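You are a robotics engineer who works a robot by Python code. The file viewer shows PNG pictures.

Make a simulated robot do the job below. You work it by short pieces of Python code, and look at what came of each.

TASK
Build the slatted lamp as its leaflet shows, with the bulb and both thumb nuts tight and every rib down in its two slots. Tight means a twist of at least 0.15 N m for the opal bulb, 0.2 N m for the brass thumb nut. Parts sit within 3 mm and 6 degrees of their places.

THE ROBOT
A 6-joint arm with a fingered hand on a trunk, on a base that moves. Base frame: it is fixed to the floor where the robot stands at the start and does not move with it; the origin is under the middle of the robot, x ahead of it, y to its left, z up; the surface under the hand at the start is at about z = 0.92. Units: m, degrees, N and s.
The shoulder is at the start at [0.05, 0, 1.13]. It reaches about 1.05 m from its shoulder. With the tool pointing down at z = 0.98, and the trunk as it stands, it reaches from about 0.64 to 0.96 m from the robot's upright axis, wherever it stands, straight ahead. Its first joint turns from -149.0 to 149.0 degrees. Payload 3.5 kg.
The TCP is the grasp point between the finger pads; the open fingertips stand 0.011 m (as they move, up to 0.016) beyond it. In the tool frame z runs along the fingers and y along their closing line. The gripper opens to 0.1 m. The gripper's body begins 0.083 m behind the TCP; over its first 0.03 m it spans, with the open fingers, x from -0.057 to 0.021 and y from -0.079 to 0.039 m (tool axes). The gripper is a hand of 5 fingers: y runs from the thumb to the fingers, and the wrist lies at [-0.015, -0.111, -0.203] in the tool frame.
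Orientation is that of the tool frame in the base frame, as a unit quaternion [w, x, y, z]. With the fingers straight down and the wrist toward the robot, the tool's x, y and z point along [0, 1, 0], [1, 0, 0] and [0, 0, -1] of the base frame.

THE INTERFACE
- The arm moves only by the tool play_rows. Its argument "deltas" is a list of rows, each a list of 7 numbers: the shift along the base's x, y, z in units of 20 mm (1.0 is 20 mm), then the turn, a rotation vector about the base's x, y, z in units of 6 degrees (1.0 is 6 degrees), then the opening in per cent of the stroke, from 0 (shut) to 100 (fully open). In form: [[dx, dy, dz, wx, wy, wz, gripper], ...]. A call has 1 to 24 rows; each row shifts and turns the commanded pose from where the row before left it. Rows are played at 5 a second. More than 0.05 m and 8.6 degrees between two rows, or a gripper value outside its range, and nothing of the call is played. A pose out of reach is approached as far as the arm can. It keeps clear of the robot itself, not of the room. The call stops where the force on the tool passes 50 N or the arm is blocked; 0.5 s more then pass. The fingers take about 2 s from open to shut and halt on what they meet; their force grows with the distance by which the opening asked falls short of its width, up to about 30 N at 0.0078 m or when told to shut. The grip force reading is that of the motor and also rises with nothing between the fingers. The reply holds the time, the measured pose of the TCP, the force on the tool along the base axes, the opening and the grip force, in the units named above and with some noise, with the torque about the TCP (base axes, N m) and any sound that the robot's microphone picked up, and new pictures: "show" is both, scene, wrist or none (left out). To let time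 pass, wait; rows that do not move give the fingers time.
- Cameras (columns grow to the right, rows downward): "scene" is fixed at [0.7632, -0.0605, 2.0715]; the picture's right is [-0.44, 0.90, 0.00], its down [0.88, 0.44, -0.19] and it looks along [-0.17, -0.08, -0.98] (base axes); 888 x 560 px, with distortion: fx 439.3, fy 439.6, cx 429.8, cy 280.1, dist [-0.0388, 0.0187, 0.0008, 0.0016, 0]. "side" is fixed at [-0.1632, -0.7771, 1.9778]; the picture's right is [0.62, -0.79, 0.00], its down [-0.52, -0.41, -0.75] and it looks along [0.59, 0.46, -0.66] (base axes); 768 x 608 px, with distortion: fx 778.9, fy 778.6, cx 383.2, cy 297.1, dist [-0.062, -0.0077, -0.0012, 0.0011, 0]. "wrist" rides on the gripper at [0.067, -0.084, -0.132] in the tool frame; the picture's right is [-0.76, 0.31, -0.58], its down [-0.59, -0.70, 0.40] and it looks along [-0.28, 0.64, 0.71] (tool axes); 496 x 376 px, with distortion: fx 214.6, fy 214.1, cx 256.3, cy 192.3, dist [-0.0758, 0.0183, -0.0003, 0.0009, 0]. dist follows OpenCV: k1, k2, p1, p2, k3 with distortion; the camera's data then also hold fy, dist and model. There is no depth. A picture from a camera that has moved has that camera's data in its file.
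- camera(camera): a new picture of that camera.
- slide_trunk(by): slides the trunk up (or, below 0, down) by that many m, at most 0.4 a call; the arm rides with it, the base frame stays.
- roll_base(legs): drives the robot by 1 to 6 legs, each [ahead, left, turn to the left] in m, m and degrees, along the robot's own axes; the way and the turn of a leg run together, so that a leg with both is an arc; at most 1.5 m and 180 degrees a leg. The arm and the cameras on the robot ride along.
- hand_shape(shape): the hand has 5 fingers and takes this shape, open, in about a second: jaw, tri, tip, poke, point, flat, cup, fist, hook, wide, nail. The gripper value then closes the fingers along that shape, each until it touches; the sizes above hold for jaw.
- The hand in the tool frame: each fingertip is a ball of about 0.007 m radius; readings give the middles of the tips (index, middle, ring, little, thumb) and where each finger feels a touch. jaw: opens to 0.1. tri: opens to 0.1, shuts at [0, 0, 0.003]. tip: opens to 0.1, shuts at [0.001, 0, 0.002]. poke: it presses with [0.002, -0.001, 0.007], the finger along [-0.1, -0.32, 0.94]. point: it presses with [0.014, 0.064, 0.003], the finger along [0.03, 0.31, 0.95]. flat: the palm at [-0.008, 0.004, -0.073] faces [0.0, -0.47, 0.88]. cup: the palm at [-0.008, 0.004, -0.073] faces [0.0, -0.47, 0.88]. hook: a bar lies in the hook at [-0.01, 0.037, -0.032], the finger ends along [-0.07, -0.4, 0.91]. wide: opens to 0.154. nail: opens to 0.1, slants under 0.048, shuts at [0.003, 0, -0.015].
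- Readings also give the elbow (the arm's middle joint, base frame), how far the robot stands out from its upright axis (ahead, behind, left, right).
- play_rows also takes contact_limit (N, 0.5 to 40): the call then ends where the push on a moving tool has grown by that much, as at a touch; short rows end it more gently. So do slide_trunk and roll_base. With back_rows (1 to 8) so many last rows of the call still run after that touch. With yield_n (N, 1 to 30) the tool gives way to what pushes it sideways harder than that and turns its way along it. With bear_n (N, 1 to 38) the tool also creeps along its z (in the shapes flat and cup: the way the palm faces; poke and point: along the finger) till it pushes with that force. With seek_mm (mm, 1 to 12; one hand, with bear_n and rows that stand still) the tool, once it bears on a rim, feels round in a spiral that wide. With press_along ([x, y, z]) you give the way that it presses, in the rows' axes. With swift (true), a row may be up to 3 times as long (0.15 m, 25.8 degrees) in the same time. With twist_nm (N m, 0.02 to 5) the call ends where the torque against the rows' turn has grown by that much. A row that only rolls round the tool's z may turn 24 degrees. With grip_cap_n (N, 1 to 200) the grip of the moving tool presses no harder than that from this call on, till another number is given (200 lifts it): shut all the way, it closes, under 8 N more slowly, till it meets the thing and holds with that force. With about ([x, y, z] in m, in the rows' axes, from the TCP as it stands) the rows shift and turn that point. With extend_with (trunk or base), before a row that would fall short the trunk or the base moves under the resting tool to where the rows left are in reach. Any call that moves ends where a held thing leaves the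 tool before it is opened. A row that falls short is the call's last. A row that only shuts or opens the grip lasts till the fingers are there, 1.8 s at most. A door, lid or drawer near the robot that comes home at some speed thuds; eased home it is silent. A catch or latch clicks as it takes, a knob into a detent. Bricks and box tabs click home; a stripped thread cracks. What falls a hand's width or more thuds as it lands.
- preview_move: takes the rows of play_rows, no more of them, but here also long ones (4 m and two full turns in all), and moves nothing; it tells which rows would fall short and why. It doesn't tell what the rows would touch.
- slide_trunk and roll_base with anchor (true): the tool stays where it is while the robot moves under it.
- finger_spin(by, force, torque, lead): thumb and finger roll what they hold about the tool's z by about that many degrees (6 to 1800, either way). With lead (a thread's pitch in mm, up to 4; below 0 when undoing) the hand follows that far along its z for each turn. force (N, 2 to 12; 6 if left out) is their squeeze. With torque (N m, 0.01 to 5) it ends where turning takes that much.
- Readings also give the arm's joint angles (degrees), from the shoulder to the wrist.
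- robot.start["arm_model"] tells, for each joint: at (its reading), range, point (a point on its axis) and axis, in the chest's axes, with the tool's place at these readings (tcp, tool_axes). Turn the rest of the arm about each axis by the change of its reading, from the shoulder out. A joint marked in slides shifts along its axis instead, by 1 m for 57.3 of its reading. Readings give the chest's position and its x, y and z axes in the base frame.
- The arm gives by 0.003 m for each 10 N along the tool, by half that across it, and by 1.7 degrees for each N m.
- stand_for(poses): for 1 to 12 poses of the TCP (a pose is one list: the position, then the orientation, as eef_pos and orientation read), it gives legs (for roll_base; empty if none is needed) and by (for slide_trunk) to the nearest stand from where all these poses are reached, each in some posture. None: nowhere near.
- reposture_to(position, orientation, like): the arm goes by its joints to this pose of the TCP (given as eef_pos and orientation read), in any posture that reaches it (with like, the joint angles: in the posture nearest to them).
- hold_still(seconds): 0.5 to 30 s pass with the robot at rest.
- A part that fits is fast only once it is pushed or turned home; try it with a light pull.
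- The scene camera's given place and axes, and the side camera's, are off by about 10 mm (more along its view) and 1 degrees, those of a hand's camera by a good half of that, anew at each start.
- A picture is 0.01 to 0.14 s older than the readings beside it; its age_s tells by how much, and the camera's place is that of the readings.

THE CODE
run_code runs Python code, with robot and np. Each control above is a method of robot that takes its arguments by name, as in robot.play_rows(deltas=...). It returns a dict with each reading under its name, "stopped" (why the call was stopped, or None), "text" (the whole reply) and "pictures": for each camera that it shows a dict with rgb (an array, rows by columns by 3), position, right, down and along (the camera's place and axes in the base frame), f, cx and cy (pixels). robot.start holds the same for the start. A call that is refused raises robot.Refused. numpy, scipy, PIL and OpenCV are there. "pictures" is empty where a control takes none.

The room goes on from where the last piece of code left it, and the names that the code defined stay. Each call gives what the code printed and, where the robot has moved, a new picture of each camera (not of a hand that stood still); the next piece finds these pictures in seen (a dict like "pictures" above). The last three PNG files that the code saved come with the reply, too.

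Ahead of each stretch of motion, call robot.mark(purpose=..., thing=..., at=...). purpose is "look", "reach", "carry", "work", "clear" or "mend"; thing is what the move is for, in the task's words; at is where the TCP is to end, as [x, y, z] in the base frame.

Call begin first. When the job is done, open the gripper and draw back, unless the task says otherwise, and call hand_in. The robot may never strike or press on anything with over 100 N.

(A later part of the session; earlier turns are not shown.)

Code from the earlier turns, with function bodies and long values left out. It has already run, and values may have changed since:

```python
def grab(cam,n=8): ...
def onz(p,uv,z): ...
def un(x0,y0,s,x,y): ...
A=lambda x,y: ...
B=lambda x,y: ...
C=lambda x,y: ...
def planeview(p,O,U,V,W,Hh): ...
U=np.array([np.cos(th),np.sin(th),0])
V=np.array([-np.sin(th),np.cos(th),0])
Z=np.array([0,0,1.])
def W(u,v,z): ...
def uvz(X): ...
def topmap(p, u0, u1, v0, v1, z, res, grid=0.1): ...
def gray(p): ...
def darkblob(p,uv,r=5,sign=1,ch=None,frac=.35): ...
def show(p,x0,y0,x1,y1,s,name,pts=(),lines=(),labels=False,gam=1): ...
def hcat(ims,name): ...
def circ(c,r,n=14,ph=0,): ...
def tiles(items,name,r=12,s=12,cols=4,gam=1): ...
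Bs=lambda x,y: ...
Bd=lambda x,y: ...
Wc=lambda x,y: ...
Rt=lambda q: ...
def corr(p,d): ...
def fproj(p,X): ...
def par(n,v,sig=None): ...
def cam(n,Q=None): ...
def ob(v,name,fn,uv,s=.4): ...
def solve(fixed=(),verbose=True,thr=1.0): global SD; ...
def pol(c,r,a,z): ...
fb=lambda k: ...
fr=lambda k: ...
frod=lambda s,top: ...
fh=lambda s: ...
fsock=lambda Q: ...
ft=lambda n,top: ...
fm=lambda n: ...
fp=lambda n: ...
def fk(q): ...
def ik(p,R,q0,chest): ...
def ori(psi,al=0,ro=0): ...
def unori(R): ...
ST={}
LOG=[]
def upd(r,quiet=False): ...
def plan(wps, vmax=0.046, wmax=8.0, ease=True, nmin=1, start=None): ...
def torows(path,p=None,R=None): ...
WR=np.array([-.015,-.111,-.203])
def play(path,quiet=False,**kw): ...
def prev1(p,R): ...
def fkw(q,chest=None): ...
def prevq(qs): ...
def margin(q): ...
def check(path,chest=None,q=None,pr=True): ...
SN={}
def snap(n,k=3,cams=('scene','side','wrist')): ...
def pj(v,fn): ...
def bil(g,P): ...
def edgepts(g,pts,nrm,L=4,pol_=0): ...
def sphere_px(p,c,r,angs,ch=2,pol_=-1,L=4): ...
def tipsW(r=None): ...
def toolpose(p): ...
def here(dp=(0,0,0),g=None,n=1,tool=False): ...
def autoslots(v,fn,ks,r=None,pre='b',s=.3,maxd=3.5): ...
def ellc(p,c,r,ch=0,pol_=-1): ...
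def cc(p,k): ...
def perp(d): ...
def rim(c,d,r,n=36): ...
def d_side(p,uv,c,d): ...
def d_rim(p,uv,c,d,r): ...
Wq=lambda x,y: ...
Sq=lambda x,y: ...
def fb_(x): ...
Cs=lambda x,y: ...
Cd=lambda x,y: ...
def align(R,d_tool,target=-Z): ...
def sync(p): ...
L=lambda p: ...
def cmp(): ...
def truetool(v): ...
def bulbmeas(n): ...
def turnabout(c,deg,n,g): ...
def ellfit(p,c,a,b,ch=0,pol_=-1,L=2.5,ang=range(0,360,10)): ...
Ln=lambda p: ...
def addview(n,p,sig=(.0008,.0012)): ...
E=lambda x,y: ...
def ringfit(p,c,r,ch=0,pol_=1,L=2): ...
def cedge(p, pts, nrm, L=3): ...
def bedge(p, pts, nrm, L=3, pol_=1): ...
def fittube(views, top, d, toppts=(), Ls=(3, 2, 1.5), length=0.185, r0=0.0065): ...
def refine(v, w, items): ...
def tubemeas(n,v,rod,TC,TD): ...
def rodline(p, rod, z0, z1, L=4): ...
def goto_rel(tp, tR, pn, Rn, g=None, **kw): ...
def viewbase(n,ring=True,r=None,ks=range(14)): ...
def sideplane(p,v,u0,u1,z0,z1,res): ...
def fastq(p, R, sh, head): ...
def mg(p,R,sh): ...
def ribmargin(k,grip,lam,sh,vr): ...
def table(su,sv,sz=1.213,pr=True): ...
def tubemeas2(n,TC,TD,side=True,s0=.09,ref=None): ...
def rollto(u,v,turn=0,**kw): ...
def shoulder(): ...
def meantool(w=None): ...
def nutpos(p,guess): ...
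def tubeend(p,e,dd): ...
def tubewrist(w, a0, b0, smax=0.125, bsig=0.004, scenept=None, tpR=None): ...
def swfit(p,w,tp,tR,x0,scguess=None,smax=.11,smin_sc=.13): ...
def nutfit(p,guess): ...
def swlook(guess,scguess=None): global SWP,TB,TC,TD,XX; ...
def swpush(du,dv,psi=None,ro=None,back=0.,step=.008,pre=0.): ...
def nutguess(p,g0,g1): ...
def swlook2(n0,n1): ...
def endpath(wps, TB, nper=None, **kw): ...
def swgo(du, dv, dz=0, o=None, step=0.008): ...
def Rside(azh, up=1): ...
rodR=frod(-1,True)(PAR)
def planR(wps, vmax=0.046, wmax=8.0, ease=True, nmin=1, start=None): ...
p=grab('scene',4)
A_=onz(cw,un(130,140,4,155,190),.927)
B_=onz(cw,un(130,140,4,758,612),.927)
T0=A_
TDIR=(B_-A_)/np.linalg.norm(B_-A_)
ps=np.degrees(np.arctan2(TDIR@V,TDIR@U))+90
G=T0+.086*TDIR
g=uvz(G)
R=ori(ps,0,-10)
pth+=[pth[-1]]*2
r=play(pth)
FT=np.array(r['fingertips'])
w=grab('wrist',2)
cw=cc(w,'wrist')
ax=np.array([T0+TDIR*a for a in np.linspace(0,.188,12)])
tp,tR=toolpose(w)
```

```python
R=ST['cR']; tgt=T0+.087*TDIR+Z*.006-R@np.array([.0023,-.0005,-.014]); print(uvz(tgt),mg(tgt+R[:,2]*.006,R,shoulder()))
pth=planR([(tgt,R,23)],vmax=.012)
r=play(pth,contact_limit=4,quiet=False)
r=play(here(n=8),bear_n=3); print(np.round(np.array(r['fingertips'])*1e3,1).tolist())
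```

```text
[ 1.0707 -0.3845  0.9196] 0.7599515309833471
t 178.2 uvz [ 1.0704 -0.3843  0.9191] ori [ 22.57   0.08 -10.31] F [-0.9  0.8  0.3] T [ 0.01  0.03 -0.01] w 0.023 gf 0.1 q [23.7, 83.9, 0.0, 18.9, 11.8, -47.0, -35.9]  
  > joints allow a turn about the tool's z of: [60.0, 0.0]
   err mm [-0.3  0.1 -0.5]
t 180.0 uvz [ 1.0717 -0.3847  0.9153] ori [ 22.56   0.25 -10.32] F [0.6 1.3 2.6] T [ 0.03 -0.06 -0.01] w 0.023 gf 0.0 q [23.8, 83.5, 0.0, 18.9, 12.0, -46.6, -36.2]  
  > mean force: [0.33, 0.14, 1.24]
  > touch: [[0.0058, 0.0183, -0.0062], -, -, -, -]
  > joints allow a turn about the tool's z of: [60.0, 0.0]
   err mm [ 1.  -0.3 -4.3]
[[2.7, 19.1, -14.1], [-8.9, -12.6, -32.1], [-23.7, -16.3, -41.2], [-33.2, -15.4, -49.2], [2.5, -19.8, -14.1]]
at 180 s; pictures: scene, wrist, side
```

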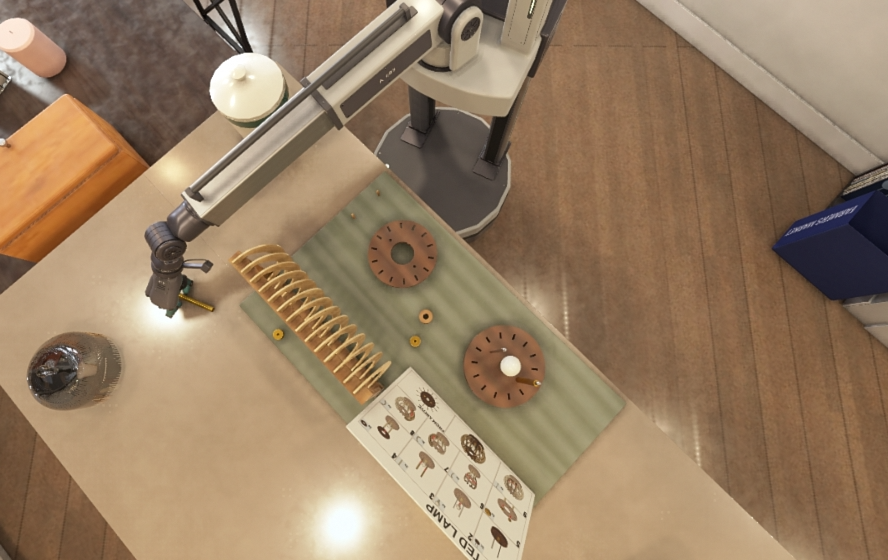

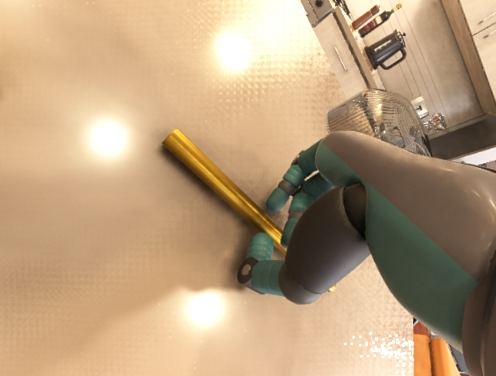

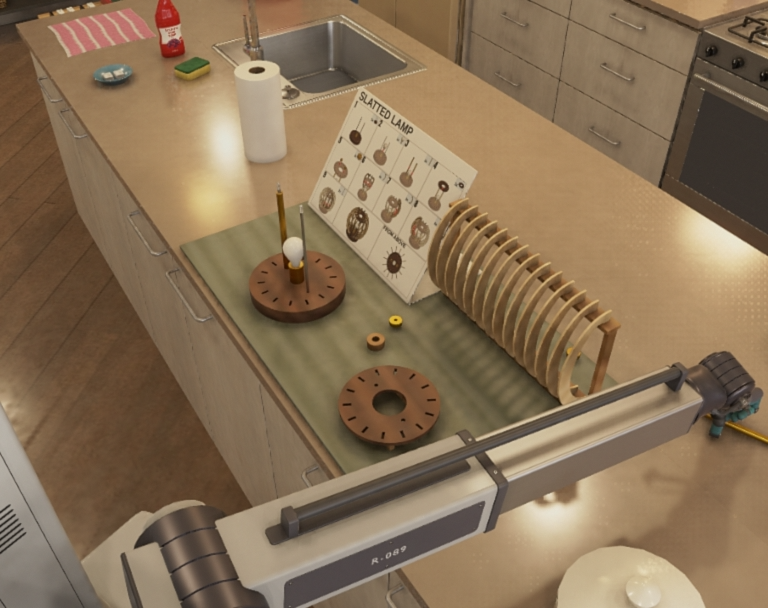

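```python
r=play(here(n=3),bear_n=3)
r=play(here(g=0,n=5),bear_n=3,grip_cap_n=5); print(np.round(np.array(r['fingertips'])*1e3,1).tolist())
w=grab('wrist',2); show(w,150,110,350,310,5,'a.png');
```

```text
t 180.8 uvz [ 1.0716 -0.3848  0.9155] ori [ 22.56   0.25 -10.32] F [0.  0.9 2.7] T [ 0.04 -0.07 -0.02] w 0.0229 gf 0.1 q [23.8, 83.6, 0.0, 18.9, 12.0, -46.6, -36.2]  
  > mean force: [0.23, 0.76, 3.65]
  > touch: [[0.006, 0.0178, -0.0054], -, -, -, -]
  > joints allow a turn about the tool's z of: [60.0, 0.0]
   err mm [-0.2 -0.1  0.2]
t 183.6 uvz [ 1.0723 -0.3854  0.9142] ori [ 22.56   0.25 -10.32] F [0.5 0.2 2.5] T [ 0.02 -0.02  0.01] w 0.0064 gf 4.6 q [23.8, 83.5, 0.0, 18.9, 12.0, -46.6, -36.1]  
  > mean force: [0.21, -0.34, 3.77]
  > touch: [[0.0048, 0.0054, -0.0121], -, -, -, [0.0031, -0.006, -0.0153]]
  > joints allow a turn about the tool's z of: [60.0, 0.0]
   err mm [ 0.7 -0.6 -1.3]
[[4.4, 10.1, -15.2], [-7.6, -14.8, -46.0], [-23.5, -19.2, -52.7], [-32.3, -16.5, -60.2], [2.4, -12.3, -14.8]]
at 184 s; pictures: scene, wrist, side, a.png
```

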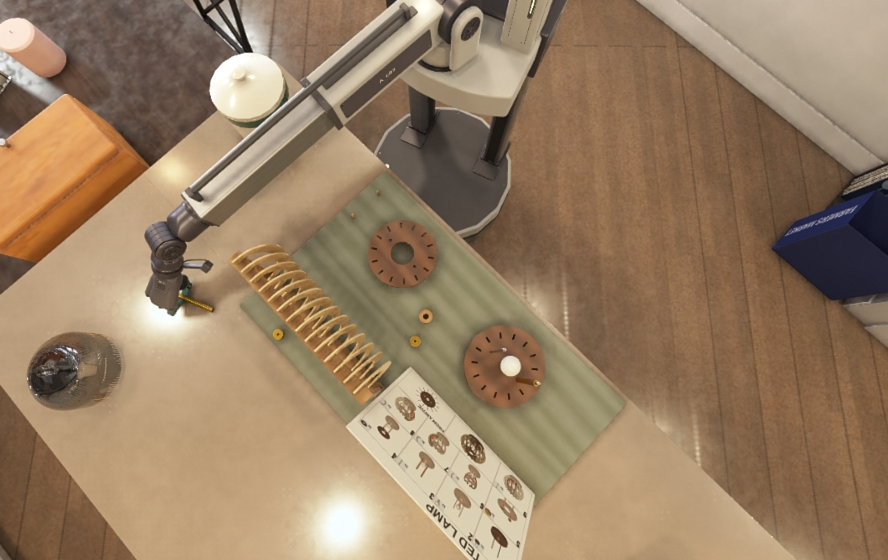

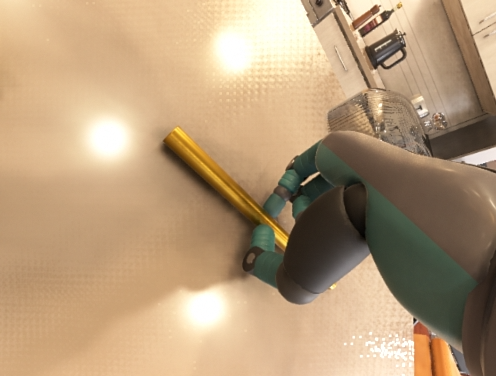

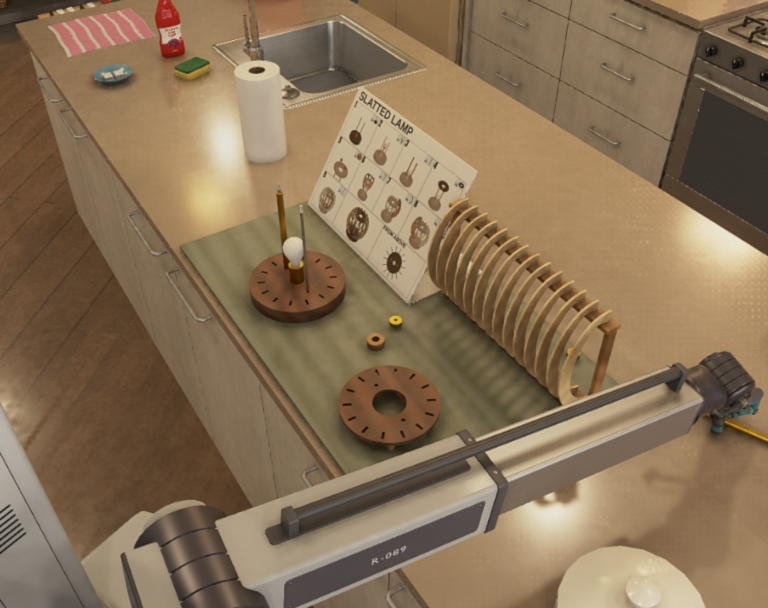

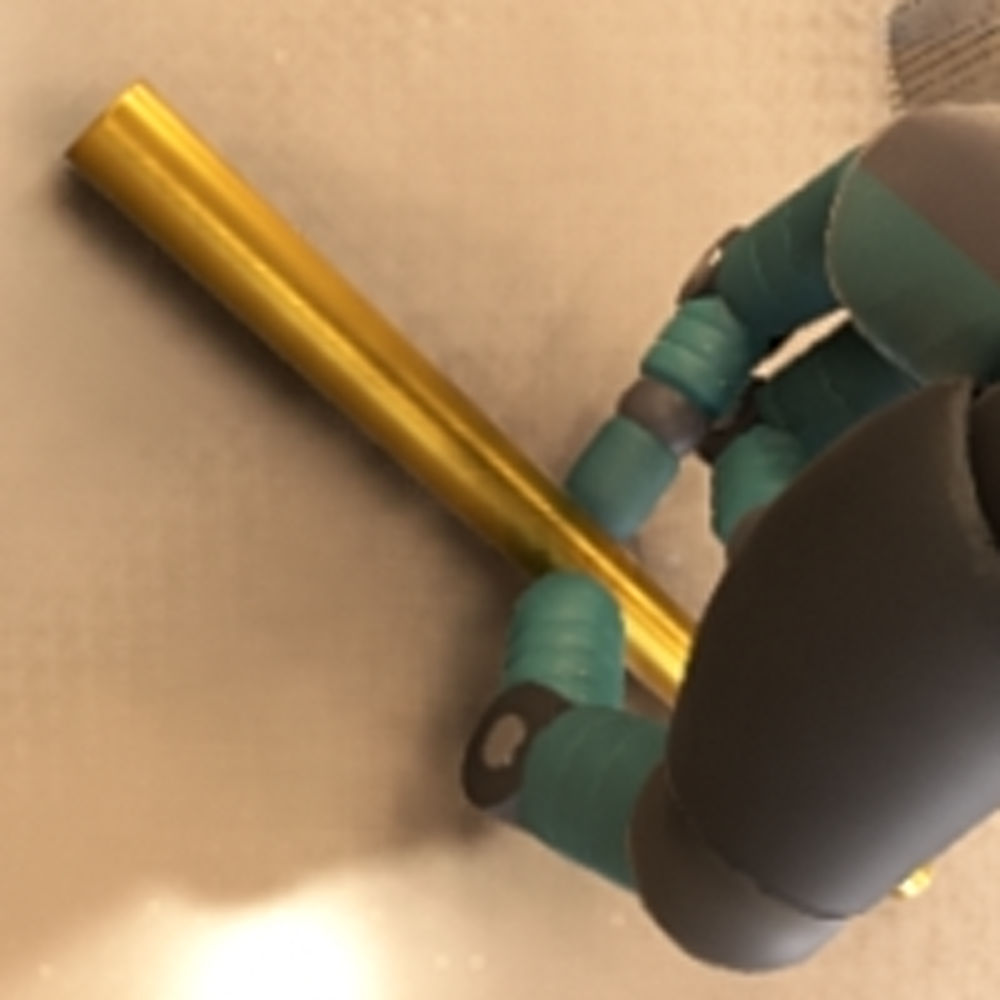

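```python
r=play([(ST['cp']+Z*a,ST['cR'],0) for a in(.004,.010,.016)]); print(np.round(np.array(r['fingertips'])*1e3,1).tolist())
w=grab('wrist',2); sd=grab('side',2); hcat([show(w,150,110,350,310,4,None),show(sd,660,340,768,470,6,None)],'a.png')
```

```text
t 184.9 uvz [ 1.0718 -0.385   0.9266] ori [ 22.57   0.08 -10.31] F [-0.8 -0.6 -0.1] T [ 0.   -0.03 -0.01] w 0.0057 gf 4.9 q [23.7, 84.5, 0.0, 18.8, 11.7, -47.6, -35.9]  
  > touch: [[0.0039, 0.006, -0.0146], -, -, -, [0.0034, -0.0058, -0.014]]
  > joints allow a turn about the tool's z of: [60.0, 0.0]
   err mm [-0.4  0.4 -3.6]
[[4.4, 10.1, -15.2], [-7.6, -14.8, -46.0], [-23.5, -19.2, -52.7], [-32.3, -16.5, -60.2], [2.4, -12.3, -14.8]]
at 185 s; pictures: scene, wrist, side, a.png
```

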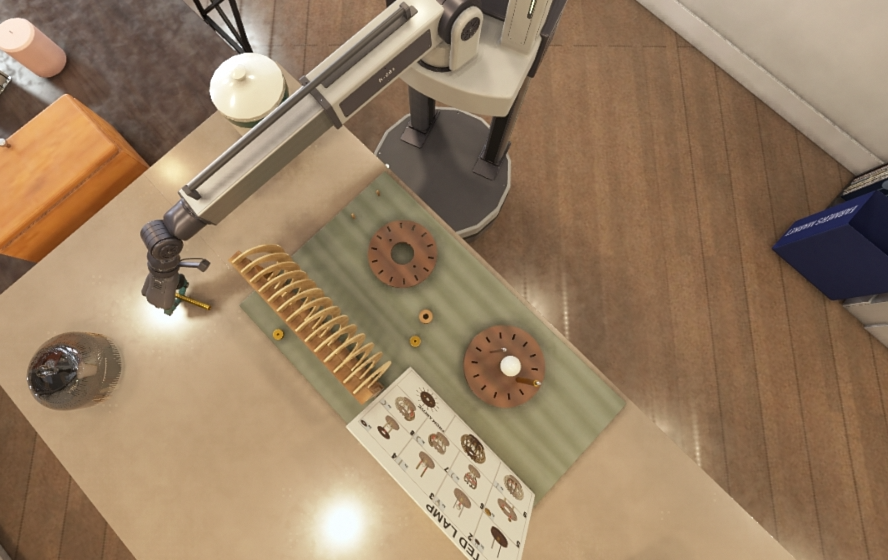

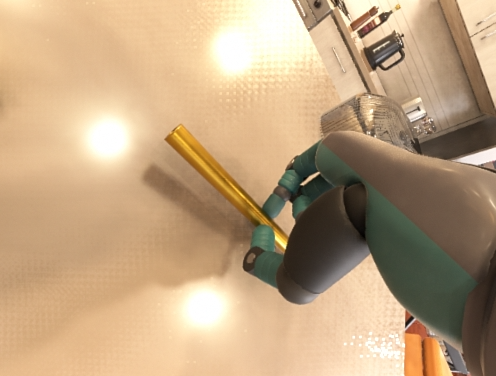

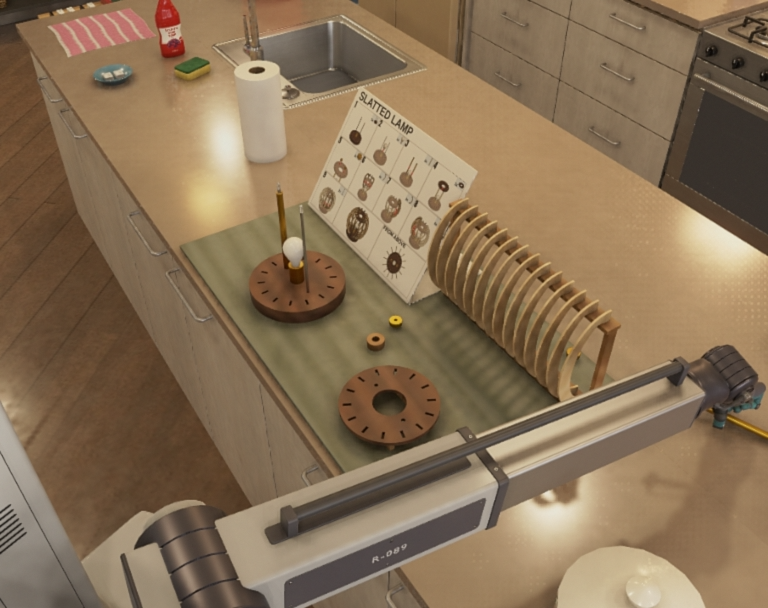

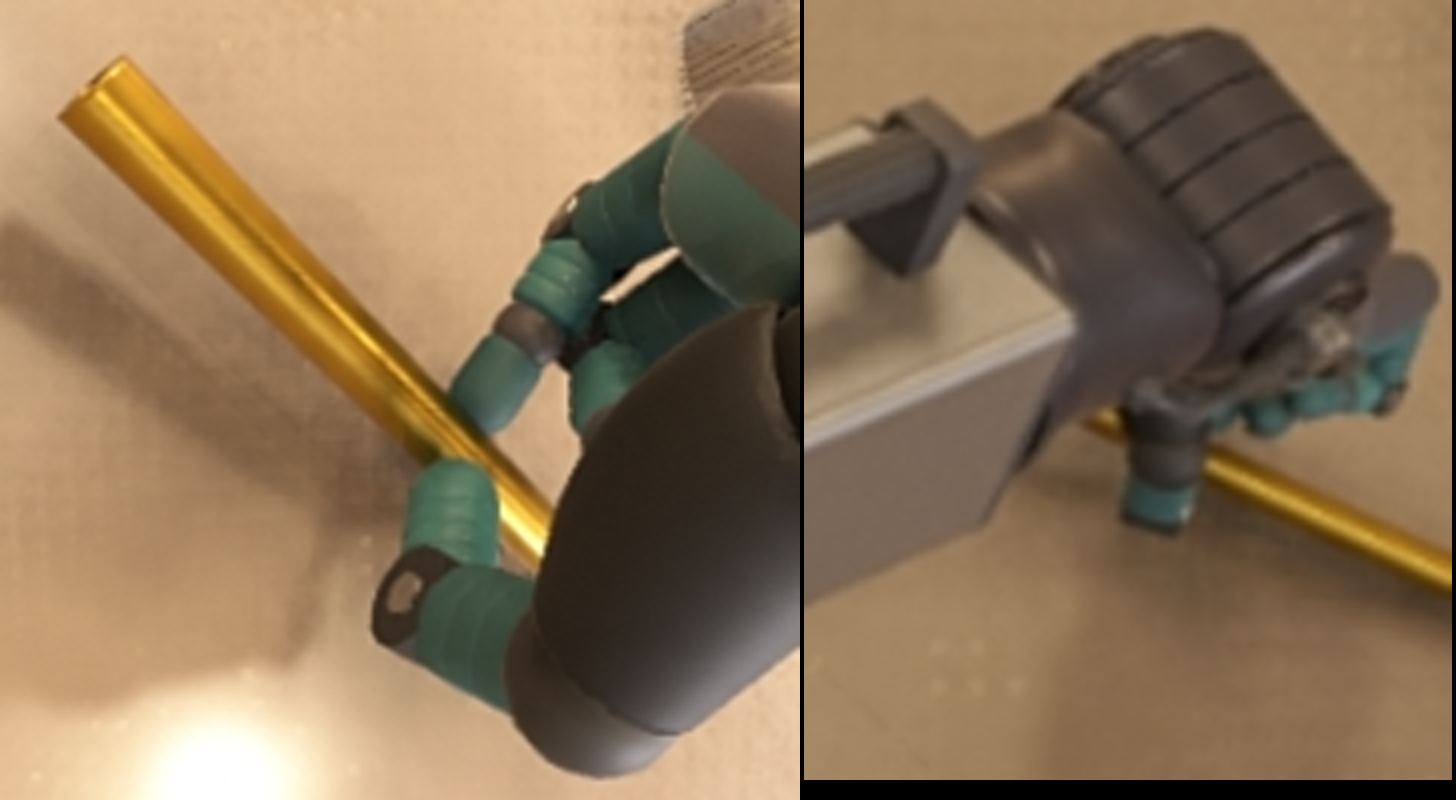

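```python
PIN=np.array([.0036,0,-.0143])
def pinpose(uvz_,o,g=0): R=ori(*o); return (W(*uvz_)-R@PIN,R,g)
ro_=uvz(rodR)
wps=[pinpose((1.025,-.375,.985),(23,0,14)),pinpose((.96,-.36,1.075),(24,0,36)),pinpose((.86,-.32,1.2),(26,0,54)),pinpose((.73,-.15,1.29),(28,0,70)),pinpose((ro_[0],ro_[1]-.01,1.30),(30,0,78))]
pth=planR(wps,vmax=.036,wmax=7); m,Q=check(pth)
sh=shoulder(); J=W(.58,-.586,0)
for p,R,g_ in pth[::2]:
    w_=p+R@WR; t=np.linspace(0,1,50)[:,None]; L=sh+t*(w_-sh); d=np.linalg.norm((L-J)[:,:2],axis=1); k=d.argmin(); print('jar',d[k].round(3),L[k,2].round(3),end='; ')
print(len(pth),robot.preview_move(deltas=torows(pth[:24]))['text'])
```

```text
[ 1.066 -0.384  0.933] [23.  0. -6.] wrist [ 0.96  -0.421  1.136] [ 24.8  85.   18.7  16.1 -50.2 -37. ] m 1 
[ 1.054 -0.382  0.942] [23.  0.  1.] wrist [ 0.958 -0.441  1.145] [ 26.2  85.6  18.7  22.4 -54.6 -37.7] m 2 
[ 1.04  -0.379  0.955] [23.  0.  8.] wrist [ 0.954 -0.46   1.155] [ 27.6  86.3  18.5  28.1 -59.3 -37.7] m 2 
[ 1.024 -0.375  0.971] [23. -0. 14.] wrist [ 0.947 -0.478  1.164] [ 29.   86.9  18.3  33.4 -64.  -36.9] m 3 
[ 1.006 -0.37   0.993] [23. -0. 21.] wrist [ 0.939 -0.494  1.177] [ 30.2  87.8  18.   38.4 -68.9 -35.5] m 5 
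[ 0.987 -0.364  1.021] [24. -0. 28.] wrist [ 0.928 -0.508  1.193] [ 31.4  89.   17.5  43.2 -73.7 -33.3] m 7 
[ 0.967 -0.358  1.049] [24.  0. 34.] wrist [ 0.916 -0.518  1.21 ] [ 32.3  90.2  17.   47.2 -77.9 -30.8] m 10 
[ 0.946 -0.351  1.077] [24. -0. 39.] wrist [ 0.901 -0.523  1.226] [ 32.9  91.4  16.2  50.6 -81.3 -28.2] m 14 
[ 0.925 -0.344  1.105] [25. -0. 43.] wrist [ 0.886 -0.526  1.244] [ 33.4  92.8  15.5  53.6 -84.4 -25.5] m 18 
[ 0.904 -0.337  1.132] [25. -0. 46.] wrist [ 0.87  -0.527  1.261] [ 33.8  94.2  14.7  56.2 -87.1 -22.8] m 22 
[ 0.883 -0.328  1.159] [25. -0. 50.] wrist [ 0.854 -0.525  1.278] [ 34.   95.7  13.8  58.8 -89.3 -20. ] m 26 
[ 0.861 -0.315  1.183] [26. -0. 53.] wrist [ 0.836 -0.518  1.293] [ 33.8  97.   12.8  61.4 -91.1 -16.9] m 24 
[ 0.839 -0.297  1.204] [26. -0. 56.] wrist [ 0.818 -0.506  1.304] [ 33.2  98.1  11.7  63.9 -92.1 -13.8] m 23 
[ 0.817 -0.277  1.223] [27. -0. 59.] wrist [ 0.8   -0.49   1.313] [ 32.2  99.2  10.6  66.1 -92.5 -10.7] m 23 
[ 0.796 -0.254  1.24 ] [27. -0. 62.] wrist [ 0.782 -0.47   1.322] [ 30.9 100.2   9.4  68.1 -92.3  -7.7] m 23 
[ 0.776 -0.229  1.254] [27.  0. 64.] wrist [ 0.764 -0.449  1.328] [ 29.3 101.2   8.3  69.8 -91.6  -4.8] m 23 
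[ 0.757 -0.203  1.267] [27.  0. 67.] wrist [ 0.747 -0.424  1.334] [ 27.2 102.1   7.2  71.2 -90.4  -2.1] m 25 
[ 0.739 -0.173  1.276] [28.  0. 68.] wrist [ 0.731 -0.397  1.337] [ 24.8 102.7   6.2  72.2 -88.6   0.4] m 26 
[ 0.725 -0.142  1.282] [28.  0. 70.] wrist [ 0.719 -0.367  1.337] [ 21.8 103.1   5.4  72.7 -86.1   2.3] m 27 
[ 0.714 -0.108  1.284] [28. -0. 71.] wrist [ 0.709 -0.334  1.335] [ 18.4 103.2   4.7  72.8 -83.2   3.9] m 24 
[ 0.702 -0.075  1.285] [28. -0. 72.] wrist [ 0.699 -0.302  1.333] [ 15.  103.2   4.2  72.8 -80.1   5.4] m 21 
[ 0.691 -0.041  1.287] [29. -0. 73.] wrist [ 0.689 -0.269  1.332] [ 11.4 103.2   3.8  72.7 -76.9   6.8] m 19 
[ 0.68  -0.008  1.288] [29. -0. 74.] wrist [ 0.679 -0.236  1.33 ] [  7.7 103.1   3.6  72.4 -73.5   8.2] m 18 
[0.669 0.026 1.29 ] [29. -0. 75.] wrist [ 0.67  -0.203  1.328] [  4.  102.9   3.5  72.  -70.1   9.4] m 17 
[0.659 0.059 1.291] [29. -0. 76.] wrist [ 0.66  -0.17   1.326] [  0.2 102.8   3.5  71.5 -66.6  10.7] m 17 
[0.649 0.093 1.292] [29. -0. 76.] wrist [ 0.651 -0.136  1.325] [ -3.5 102.5   3.7  70.8 -63.2  11.8] m 18 
[0.64  0.127 1.292] [29. -0. 77.] wrist [ 0.643 -0.102  1.324] [ -7.2 102.3   4.   70.1 -59.7  12.9] m 20 
[0.631 0.162 1.293] [29. -0. 77.] wrist [ 0.635 -0.068  1.323] [-10.8 102.    4.5  69.2 -56.4  14. ] m 22 
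[0.623 0.196 1.293] [30. -0. 78.] wrist [ 0.627 -0.034  1.322] [-14.2 101.7   5.1  68.2 -53.2  15.1] m 26 
[0.616 0.23  1.293] [30. -0. 78.] wrist [0.62  0.    1.321] [-17.5 101.3   5.9  67.1 -50.1  16.3] m 29 
[0.609 0.265 1.293] [30. -0. 78.] wrist [0.614 0.035 1.321] [-20.6 101.    6.8  65.8 -47.2  17.4] m 34 
[0.607 0.279 1.294] [30.  0. 78.] wrist [0.611 0.049 1.321] [-21.8 100.9   7.2  65.3 -46.2  17.9] m 36 
jar 0.203 1.168; jar 0.181 1.177; jar 0.16 1.19; jar 0.144 1.209; jar 0.134 1.23; jar 0.13 1.254; jar 0.136 1.274; jar 0.155 1.291; jar 0.184 1.303; jar 0.226 1.308; jar 0.275 1.3; jar 0.324 1.292; jar 0.368 1.28; jar 0.406 1.264; jar 0.436 1.252; jar 0.457 1.24; 32 every row is in reach
fingertips at the last pose, as now bent (base frame): [[0.653, -0.204, 1.296], [0.633, -0.242, 1.292], [0.632, -0.253, 1.279], [0.636, -0.261, 1.272], [0.631, -0.209, 1.295]]
at 185 s; pictures: scene, wrist, side
```

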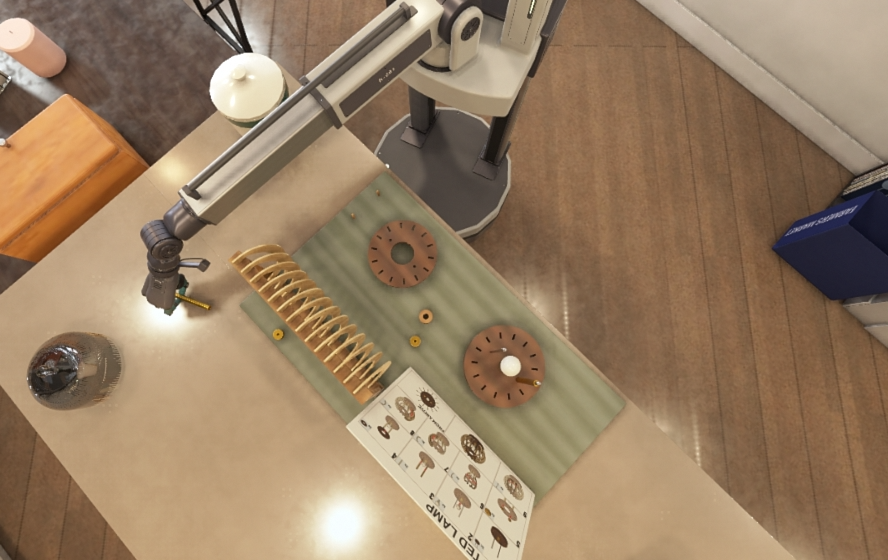

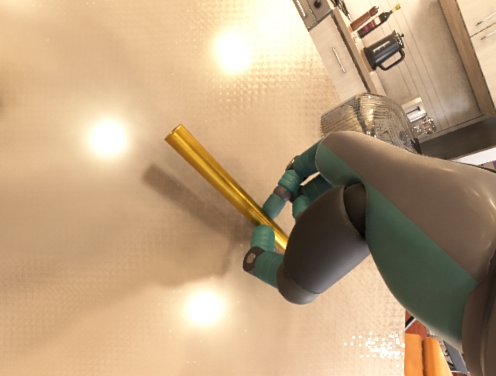

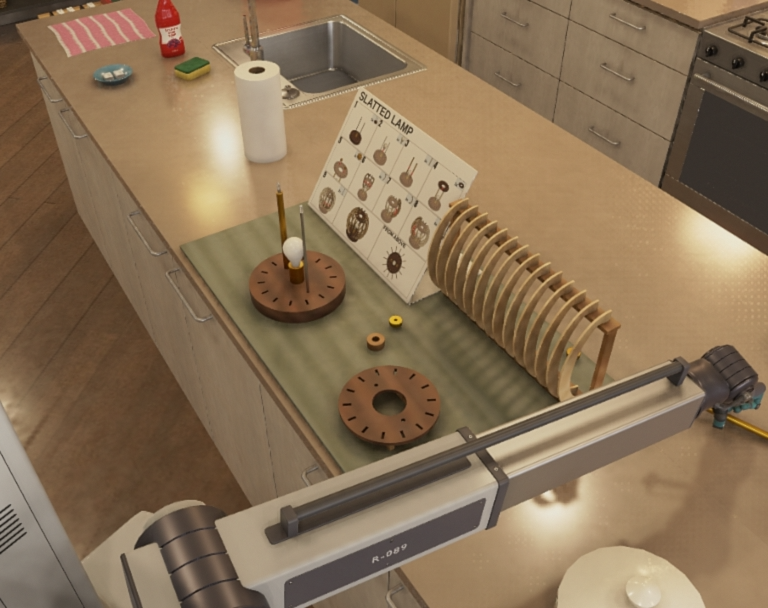

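```python
pth=planR(wps[:2],vmax=.030,wmax=7)
robot.mark(purpose='carry',thing='tube',at=wps[-1][0].tolist())
r=play(pth); print(np.round(np.array(r['fingertips'])*1e3,1).tolist())
```

```text
t 187.0 uvz [ 0.982  -0.3622  1.0209] ori [23.58 -0.09 28.61] F [0.5 0.3 0.3] T [ 0.   -0.01  0.01] w 0.0 gf 5.1 q [31.2, 88.9, 0.0, 17.4, 43.5, -73.9, -33.0] STOP: stopped in row 9: the held thing left the tool; the commanded pose is now the measured one
  > joints allow a turn about the tool's z of: [90.0, -20.0]
  > stopped in row 9: the held thing left the tool; the commanded pose is now the measured one
   err mm [ 24.3  -7.2 -40.4]
[[4.6, 4.3, -17.8], [-7.6, -14.8, -46.0], [-22.5, -17.3, -53.1], [-32.3, -16.7, -60.9], [2.4, -7.0, -16.4]]
at 187 s; pictures: scene, wrist, side
```

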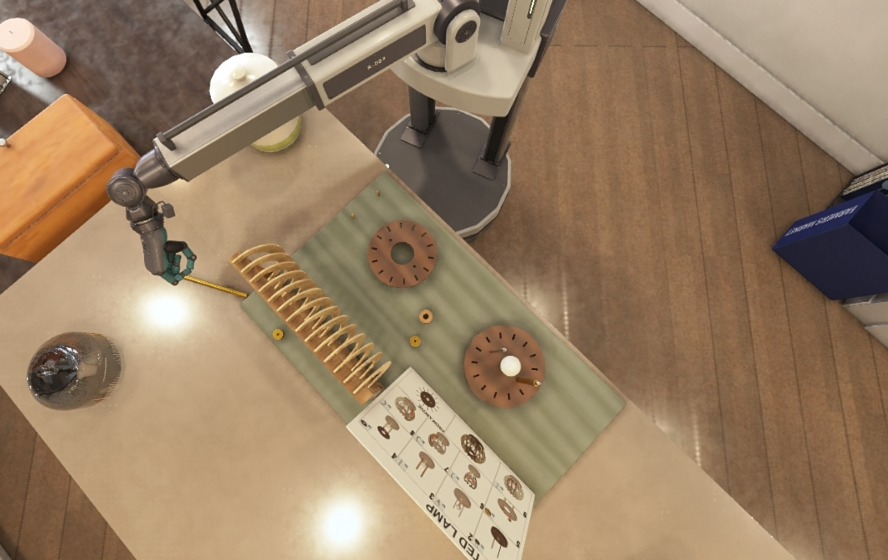

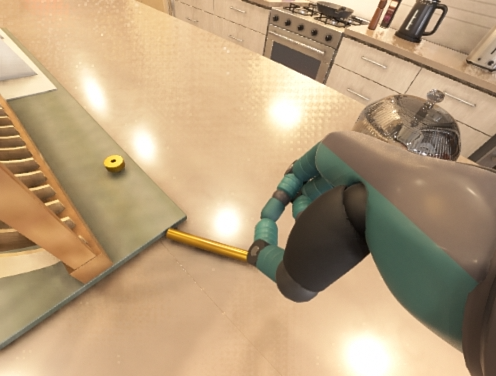

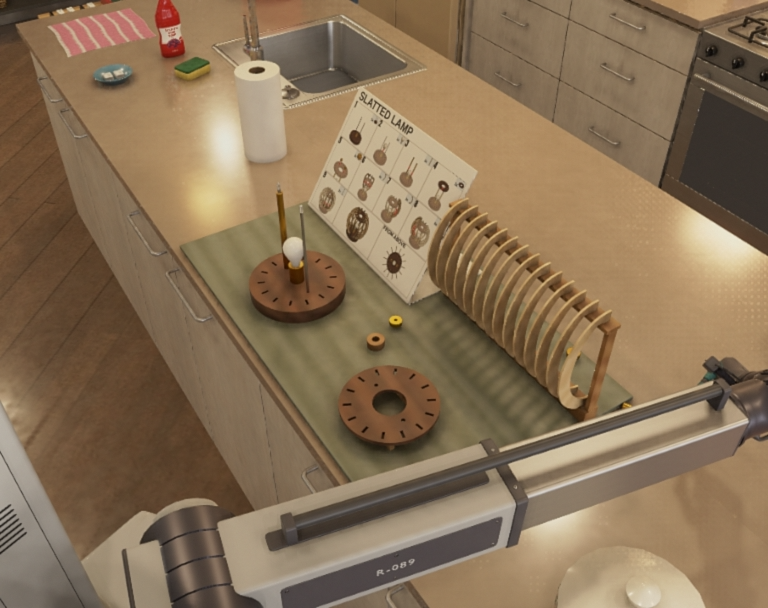

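```python
print([(l['time'],l['width'],l.get('mean force')) for l in LOG if l.get('mean force') is not None and l['time']>85])
Fz=np.array([(l['time'],l['contact_force'][2]) for l in LOG]); print('Fz with tube 2',Fz[(Fz[:,0]>121)&(Fz[:,0]<155),1].mean(),((Fz[:,0]>121)&(Fz[:,0]<155)).sum())
s=snap('t6',3); hcat([show(s['wrist'],140,200,280,300,6,None),show(s['scene'],170,255,270,315,9,None)],'a.png')
```

```text
[(94.2, 0.0059, [0.0, 0.17, -0.4]), (121.5, 0.0149, [-0.16, 0.11, 0.19]), (165.5, 0.0111, [0.13, 0.06, 0.71]), (167.1, 0.0151, [0.25, 0.01, 1.31]), (168.4, 0.0192, [-0.09, -0.04, 1.19]), (170.6, 0.0144, [-0.14, -0.19, 5.37]), (176.5, 0.0276, [0.26, -0.05, 0.3]), (180.0, 0.023, [0.33, 0.14, 1.24]), (180.8, 0.0229, [0.23, 0.76, 3.65]), (183.6, 0.0064, [0.21, -0.34, 3.77])]
Fz with tube 2 -0.8272727272727274 22
at 187 s; pictures: a.png
```

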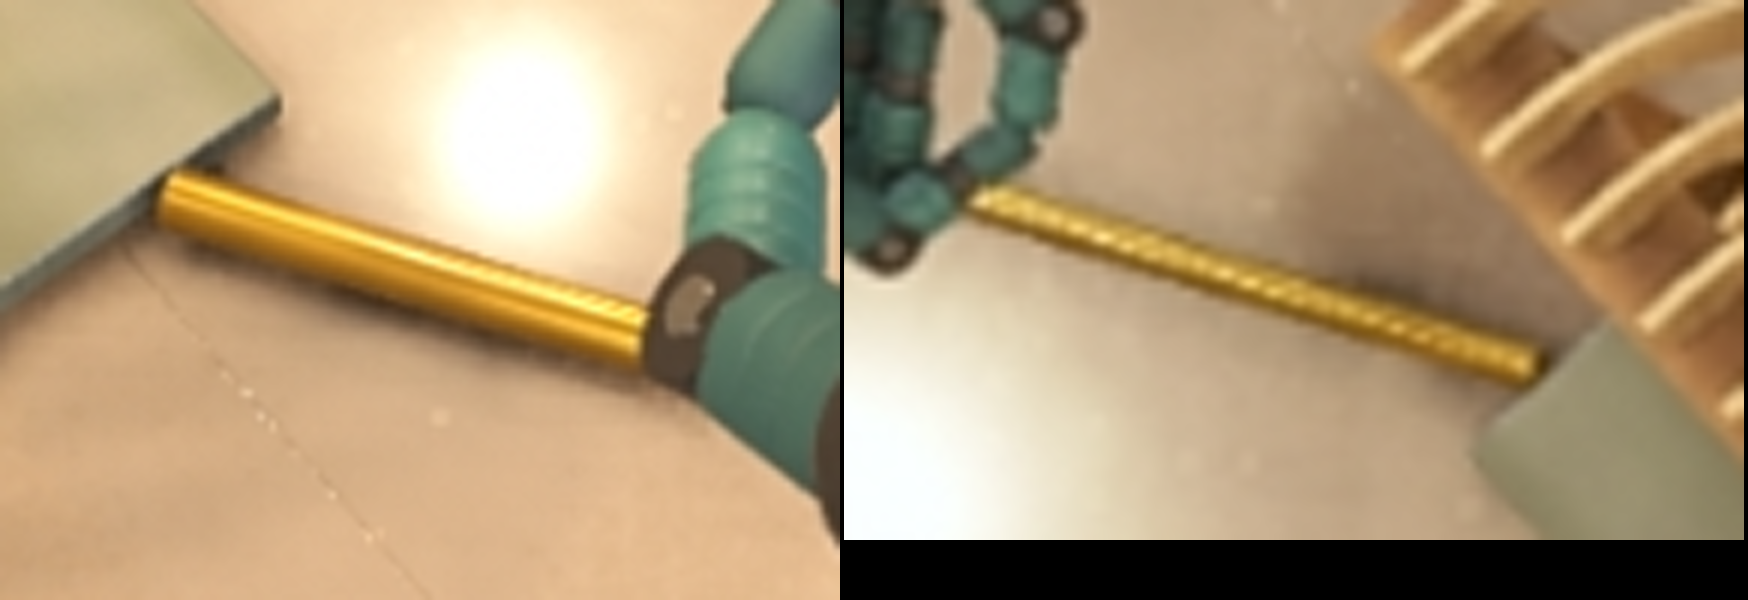

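```python
cw=cc(s['wrist'],'wrist'); c=cam('sc')
A_=onz(cw,un(140,200,6,166,197),.9268); B_=onz(cw,un(140,200,6,640,338),.9268); A2=onz(c,un(170,255,9,1536-844,366),.9268); B2=onz(c,un(170,255,9,985-844,200),.9268)
print(uvz(A_),uvz(B_),uvz(A2),uvz(B2)); TDIR=(B2-A2)/np.linalg.norm(B2-A2)+(B_-A_)/np.linalg.norm(B_-A_); TDIR/=np.linalg.norm(TDIR); T0=(A_+A2)/2
ps=np.degrees(np.arctan2(TDIR@V,TDIR@U))+90; G=T0+.093*TDIR; g=uvz(G); print(ps,g,mg(W(g[0],g[1],.93),ori(ps),shoulder()))
robot.mark(purpose='mend',thing='tube',at=W(g[0],g[1],.931).tolist())
upd(robot.hand_shape(shape='tri'),True); ST['g']=100
pth=plan([((g[0],g[1],.952),(ps,0,0),26)],nmin=6); pth=[(p,R,min(g_,max(26,100-25*(i+1)))) for i,(p,R,g_) in enumerate(pth)]; pth+=[pth[-1]]
r=play(pth); FT=np.array(r['fingertips']); print(np.round(FT*1e3,1).tolist())
w=grab('wrist',3); cw=cc(w,'wrist'); ax=np.array([T0+TDIR*a for a in np.linspace(0,.186,12)]); tp,tR=toolpose(w); SN['t7']={'wrist':w}
show(w,120,140,360,320,6,'a.png',fproj(cw,tp+FT@tR.T),[fproj(cw,ax)]);
```

```text
[ 0.9488 -0.2609  0.9268] [ 0.9963 -0.3494  0.9268] [ 0.9481 -0.2653  0.9268] [ 1.0306 -0.418   0.9268]
28.302348346861628 [ 0.9926 -0.345   0.9268] 17.947817481550857
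t 189.8 uvz [ 0.9908 -0.3445  0.953 ] ori [28.41  0.    0.  ] F [-0.9 -0.  -0.6] T [-0.02  0.    0.04] w 0.0272 gf 0.0 q [24.3, 86.1, 0.0, 15.4, 23.7, -56.4, -41.7]  
  > joints allow a turn about the tool's z of: [110.0, -40.0]
   err mm [-1.7  0.5  1. ]
[[8.7, 19.7, 4.1], [-9.2, 19.3, 3.9], [-23.9, -16.5, -41.7], [-33.4, -16.3, -48.4], [-0.1, -22.5, 3.5]]
at 190 s; pictures: scene, wrist, side, a.png
```

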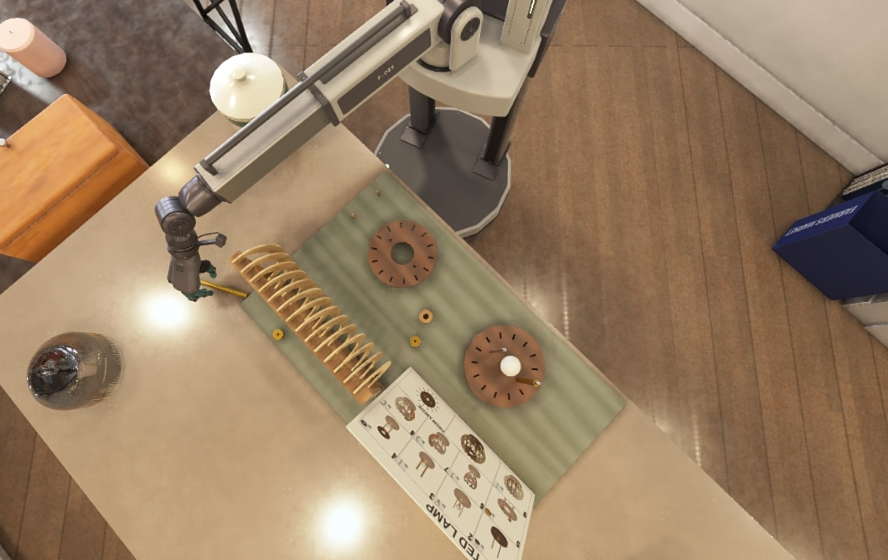

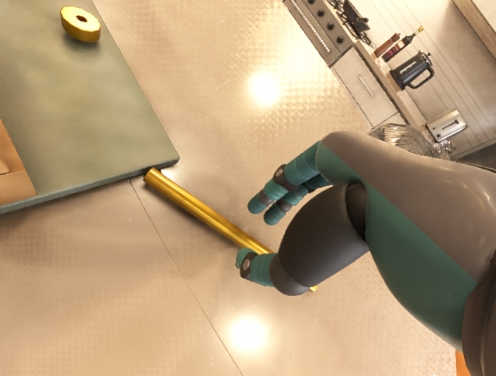

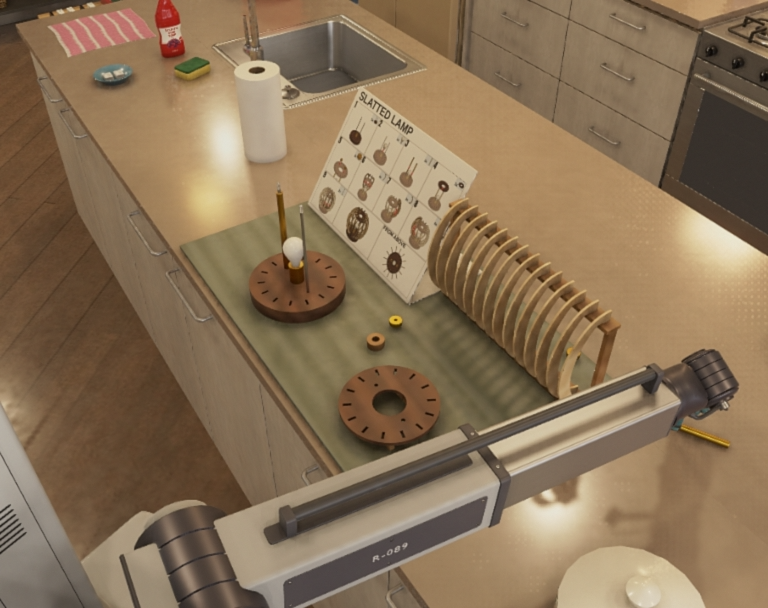

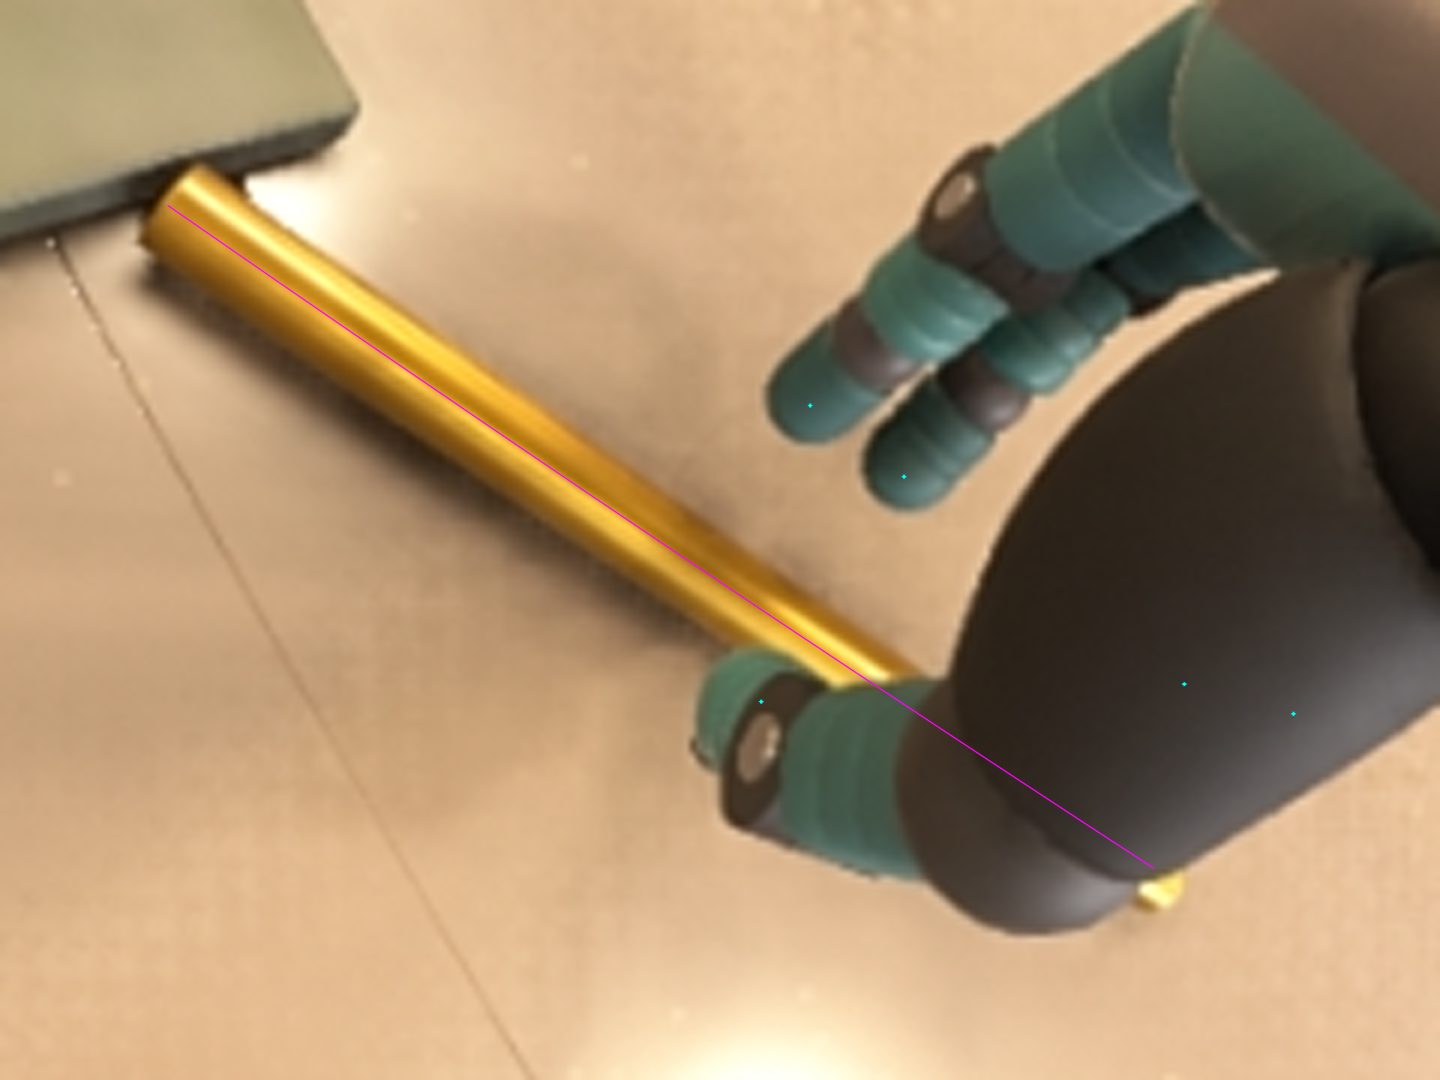

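```python
sd=grab('side',3); cs=cc(sd,'side'); show(sd,700,420,750,460,14,'b.png')
A_=onz(cw,un(120,140,6,172,203),.9268); B_=onz(cw,un(120,140,6,1164,886),.9268); print(uvz(A_),uvz(B_),np.linalg.norm(A_-B_),uvz(onz(cs,(729.5,443.3),.9268)))
print((tR.T@(A_-tp)*1e3).round(1),(tR.T@(B_-tp)*1e3).round(1),uvz(tp),uvz(ST['cp']))
```

```text
[ 0.9491 -0.263   0.9268] [ 1.0365 -0.4304  0.9268] 0.18882886002884322 [ 1.0393 -0.4252  0.9268]
[92.4  2.1 27.6] [-96.4  -0.6  27.3] [ 0.9913 -0.3453  0.9543] [ 0.9926 -0.345   0.952 ]
at 190 s; pictures: b.png
```

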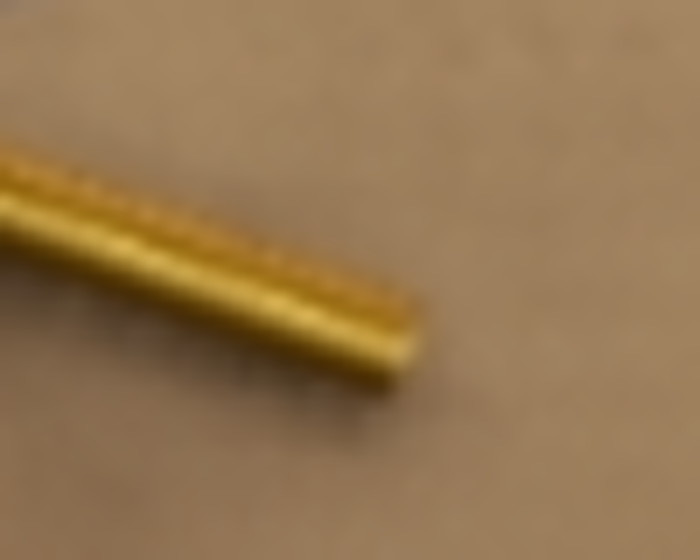

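```python
R=ST['cR']; p1=ST['cp']+R@np.array([-.001,.0007,0])
pth=[(np.r_[p1[:2],z],R,26) for z in(.942,.936,.933,.931,.929,.927)]
r=play(pth,contact_limit=5); print(np.round(np.array(r['fingertips'])*1e3,1).tolist())
r=play(here(g=0,n=5),bear_n=6,grip_cap_n=4); print(np.round(np.array(r['fingertips'])*1e3,1).tolist())
r=play(here(g=0,n=4),bear_n=7); print(np.round(np.array(r['fingertips'])*1e3,1).tolist())
```

```text
t 192.0 uvz [ 0.9925 -0.3449  0.9325] ori [28.41  0.    0.  ] F [ 0.3 -0.4  1.3] T [0.   0.02 0.  ] w 0.0259 gf 0.0 q [24.3, 84.4, 0.0, 15.6, 24.1, -55.0, -42.5] STOP: stopped in row 6: the force on the tool changed by as much as was asked; the commanded pose now lies on the row's line, as far along as the tool got
  > touch: [-, -, -, -, [0.0046, -0.0236, 0.012]]
  > joints allow a turn about the tool's z of: [110.0, -30.0]
  > stopped in row 6: the force on the tool changed by as much as was asked; the commanded pose now lies on the row's line, as far along as the tool got
   err mm [-1.2  0.6  5.5]
[[8.7, 19.7, 4.1], [-9.2, 19.3, 3.9], [-23.9, -16.5, -41.7], [-33.4, -16.3, -48.4], [-0.3, -20.9, 3.5]]
t 194.2 uvz [ 0.9922 -0.3452  0.9321] ori [28.41  0.    0.  ] F [-1.7 -0.6  5.1] T [-0.04 -0.    0.05] w 0.0096 gf 4.1 q [24.3, 84.4, 0.0, 15.5, 24.2, -54.9, -42.6]  
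  > mean force: [-0.65, 0.0, 4.62]
  > touch: [-, [-0.0111, 0.0072, 0.0081], -, -, [0.0017, -0.0109, 0.007]]
  > joints allow a turn about the tool's z of: [110.0, -30.0]
   err mm [-0.2 -0.3 -0.4]
[[8.4, 11.5, 3.4], [-8.7, 9.8, 3.8], [-22.3, -18.8, -48.3], [-32.1, -16.3, -55.6], [0.0, -14.3, 2.1]]
t 195.3 uvz [ 0.9925 -0.3453  0.9321] ori [28.41  0.    0.  ] F [-2.6  0.1  5.1] T [-0.02  0.03  0.05] w 0.0095 gf 4.0 q [24.4, 84.4, 0.0, 15.6, 24.2, -54.9, -42.6]  
  > mean force: [-1.36, 1.11, 6.63]
  > touch: [-, [-0.0107, 0.007, 0.007], -, -, [0.0018, -0.0121, 0.0069]]
  > joints allow a turn about the tool's z of: [110.0, -30.0]
   err mm [ 0.3 -0.1  0. ]
[[8.4, 11.5, 3.4], [-9.2, 9.5, 3.6], [-22.8, -18.9, -50.2], [-32.3, -18.1, -59.1], [0.0, -14.3, 2.1]]
at 195 s; pictures: scene, wrist, side
```

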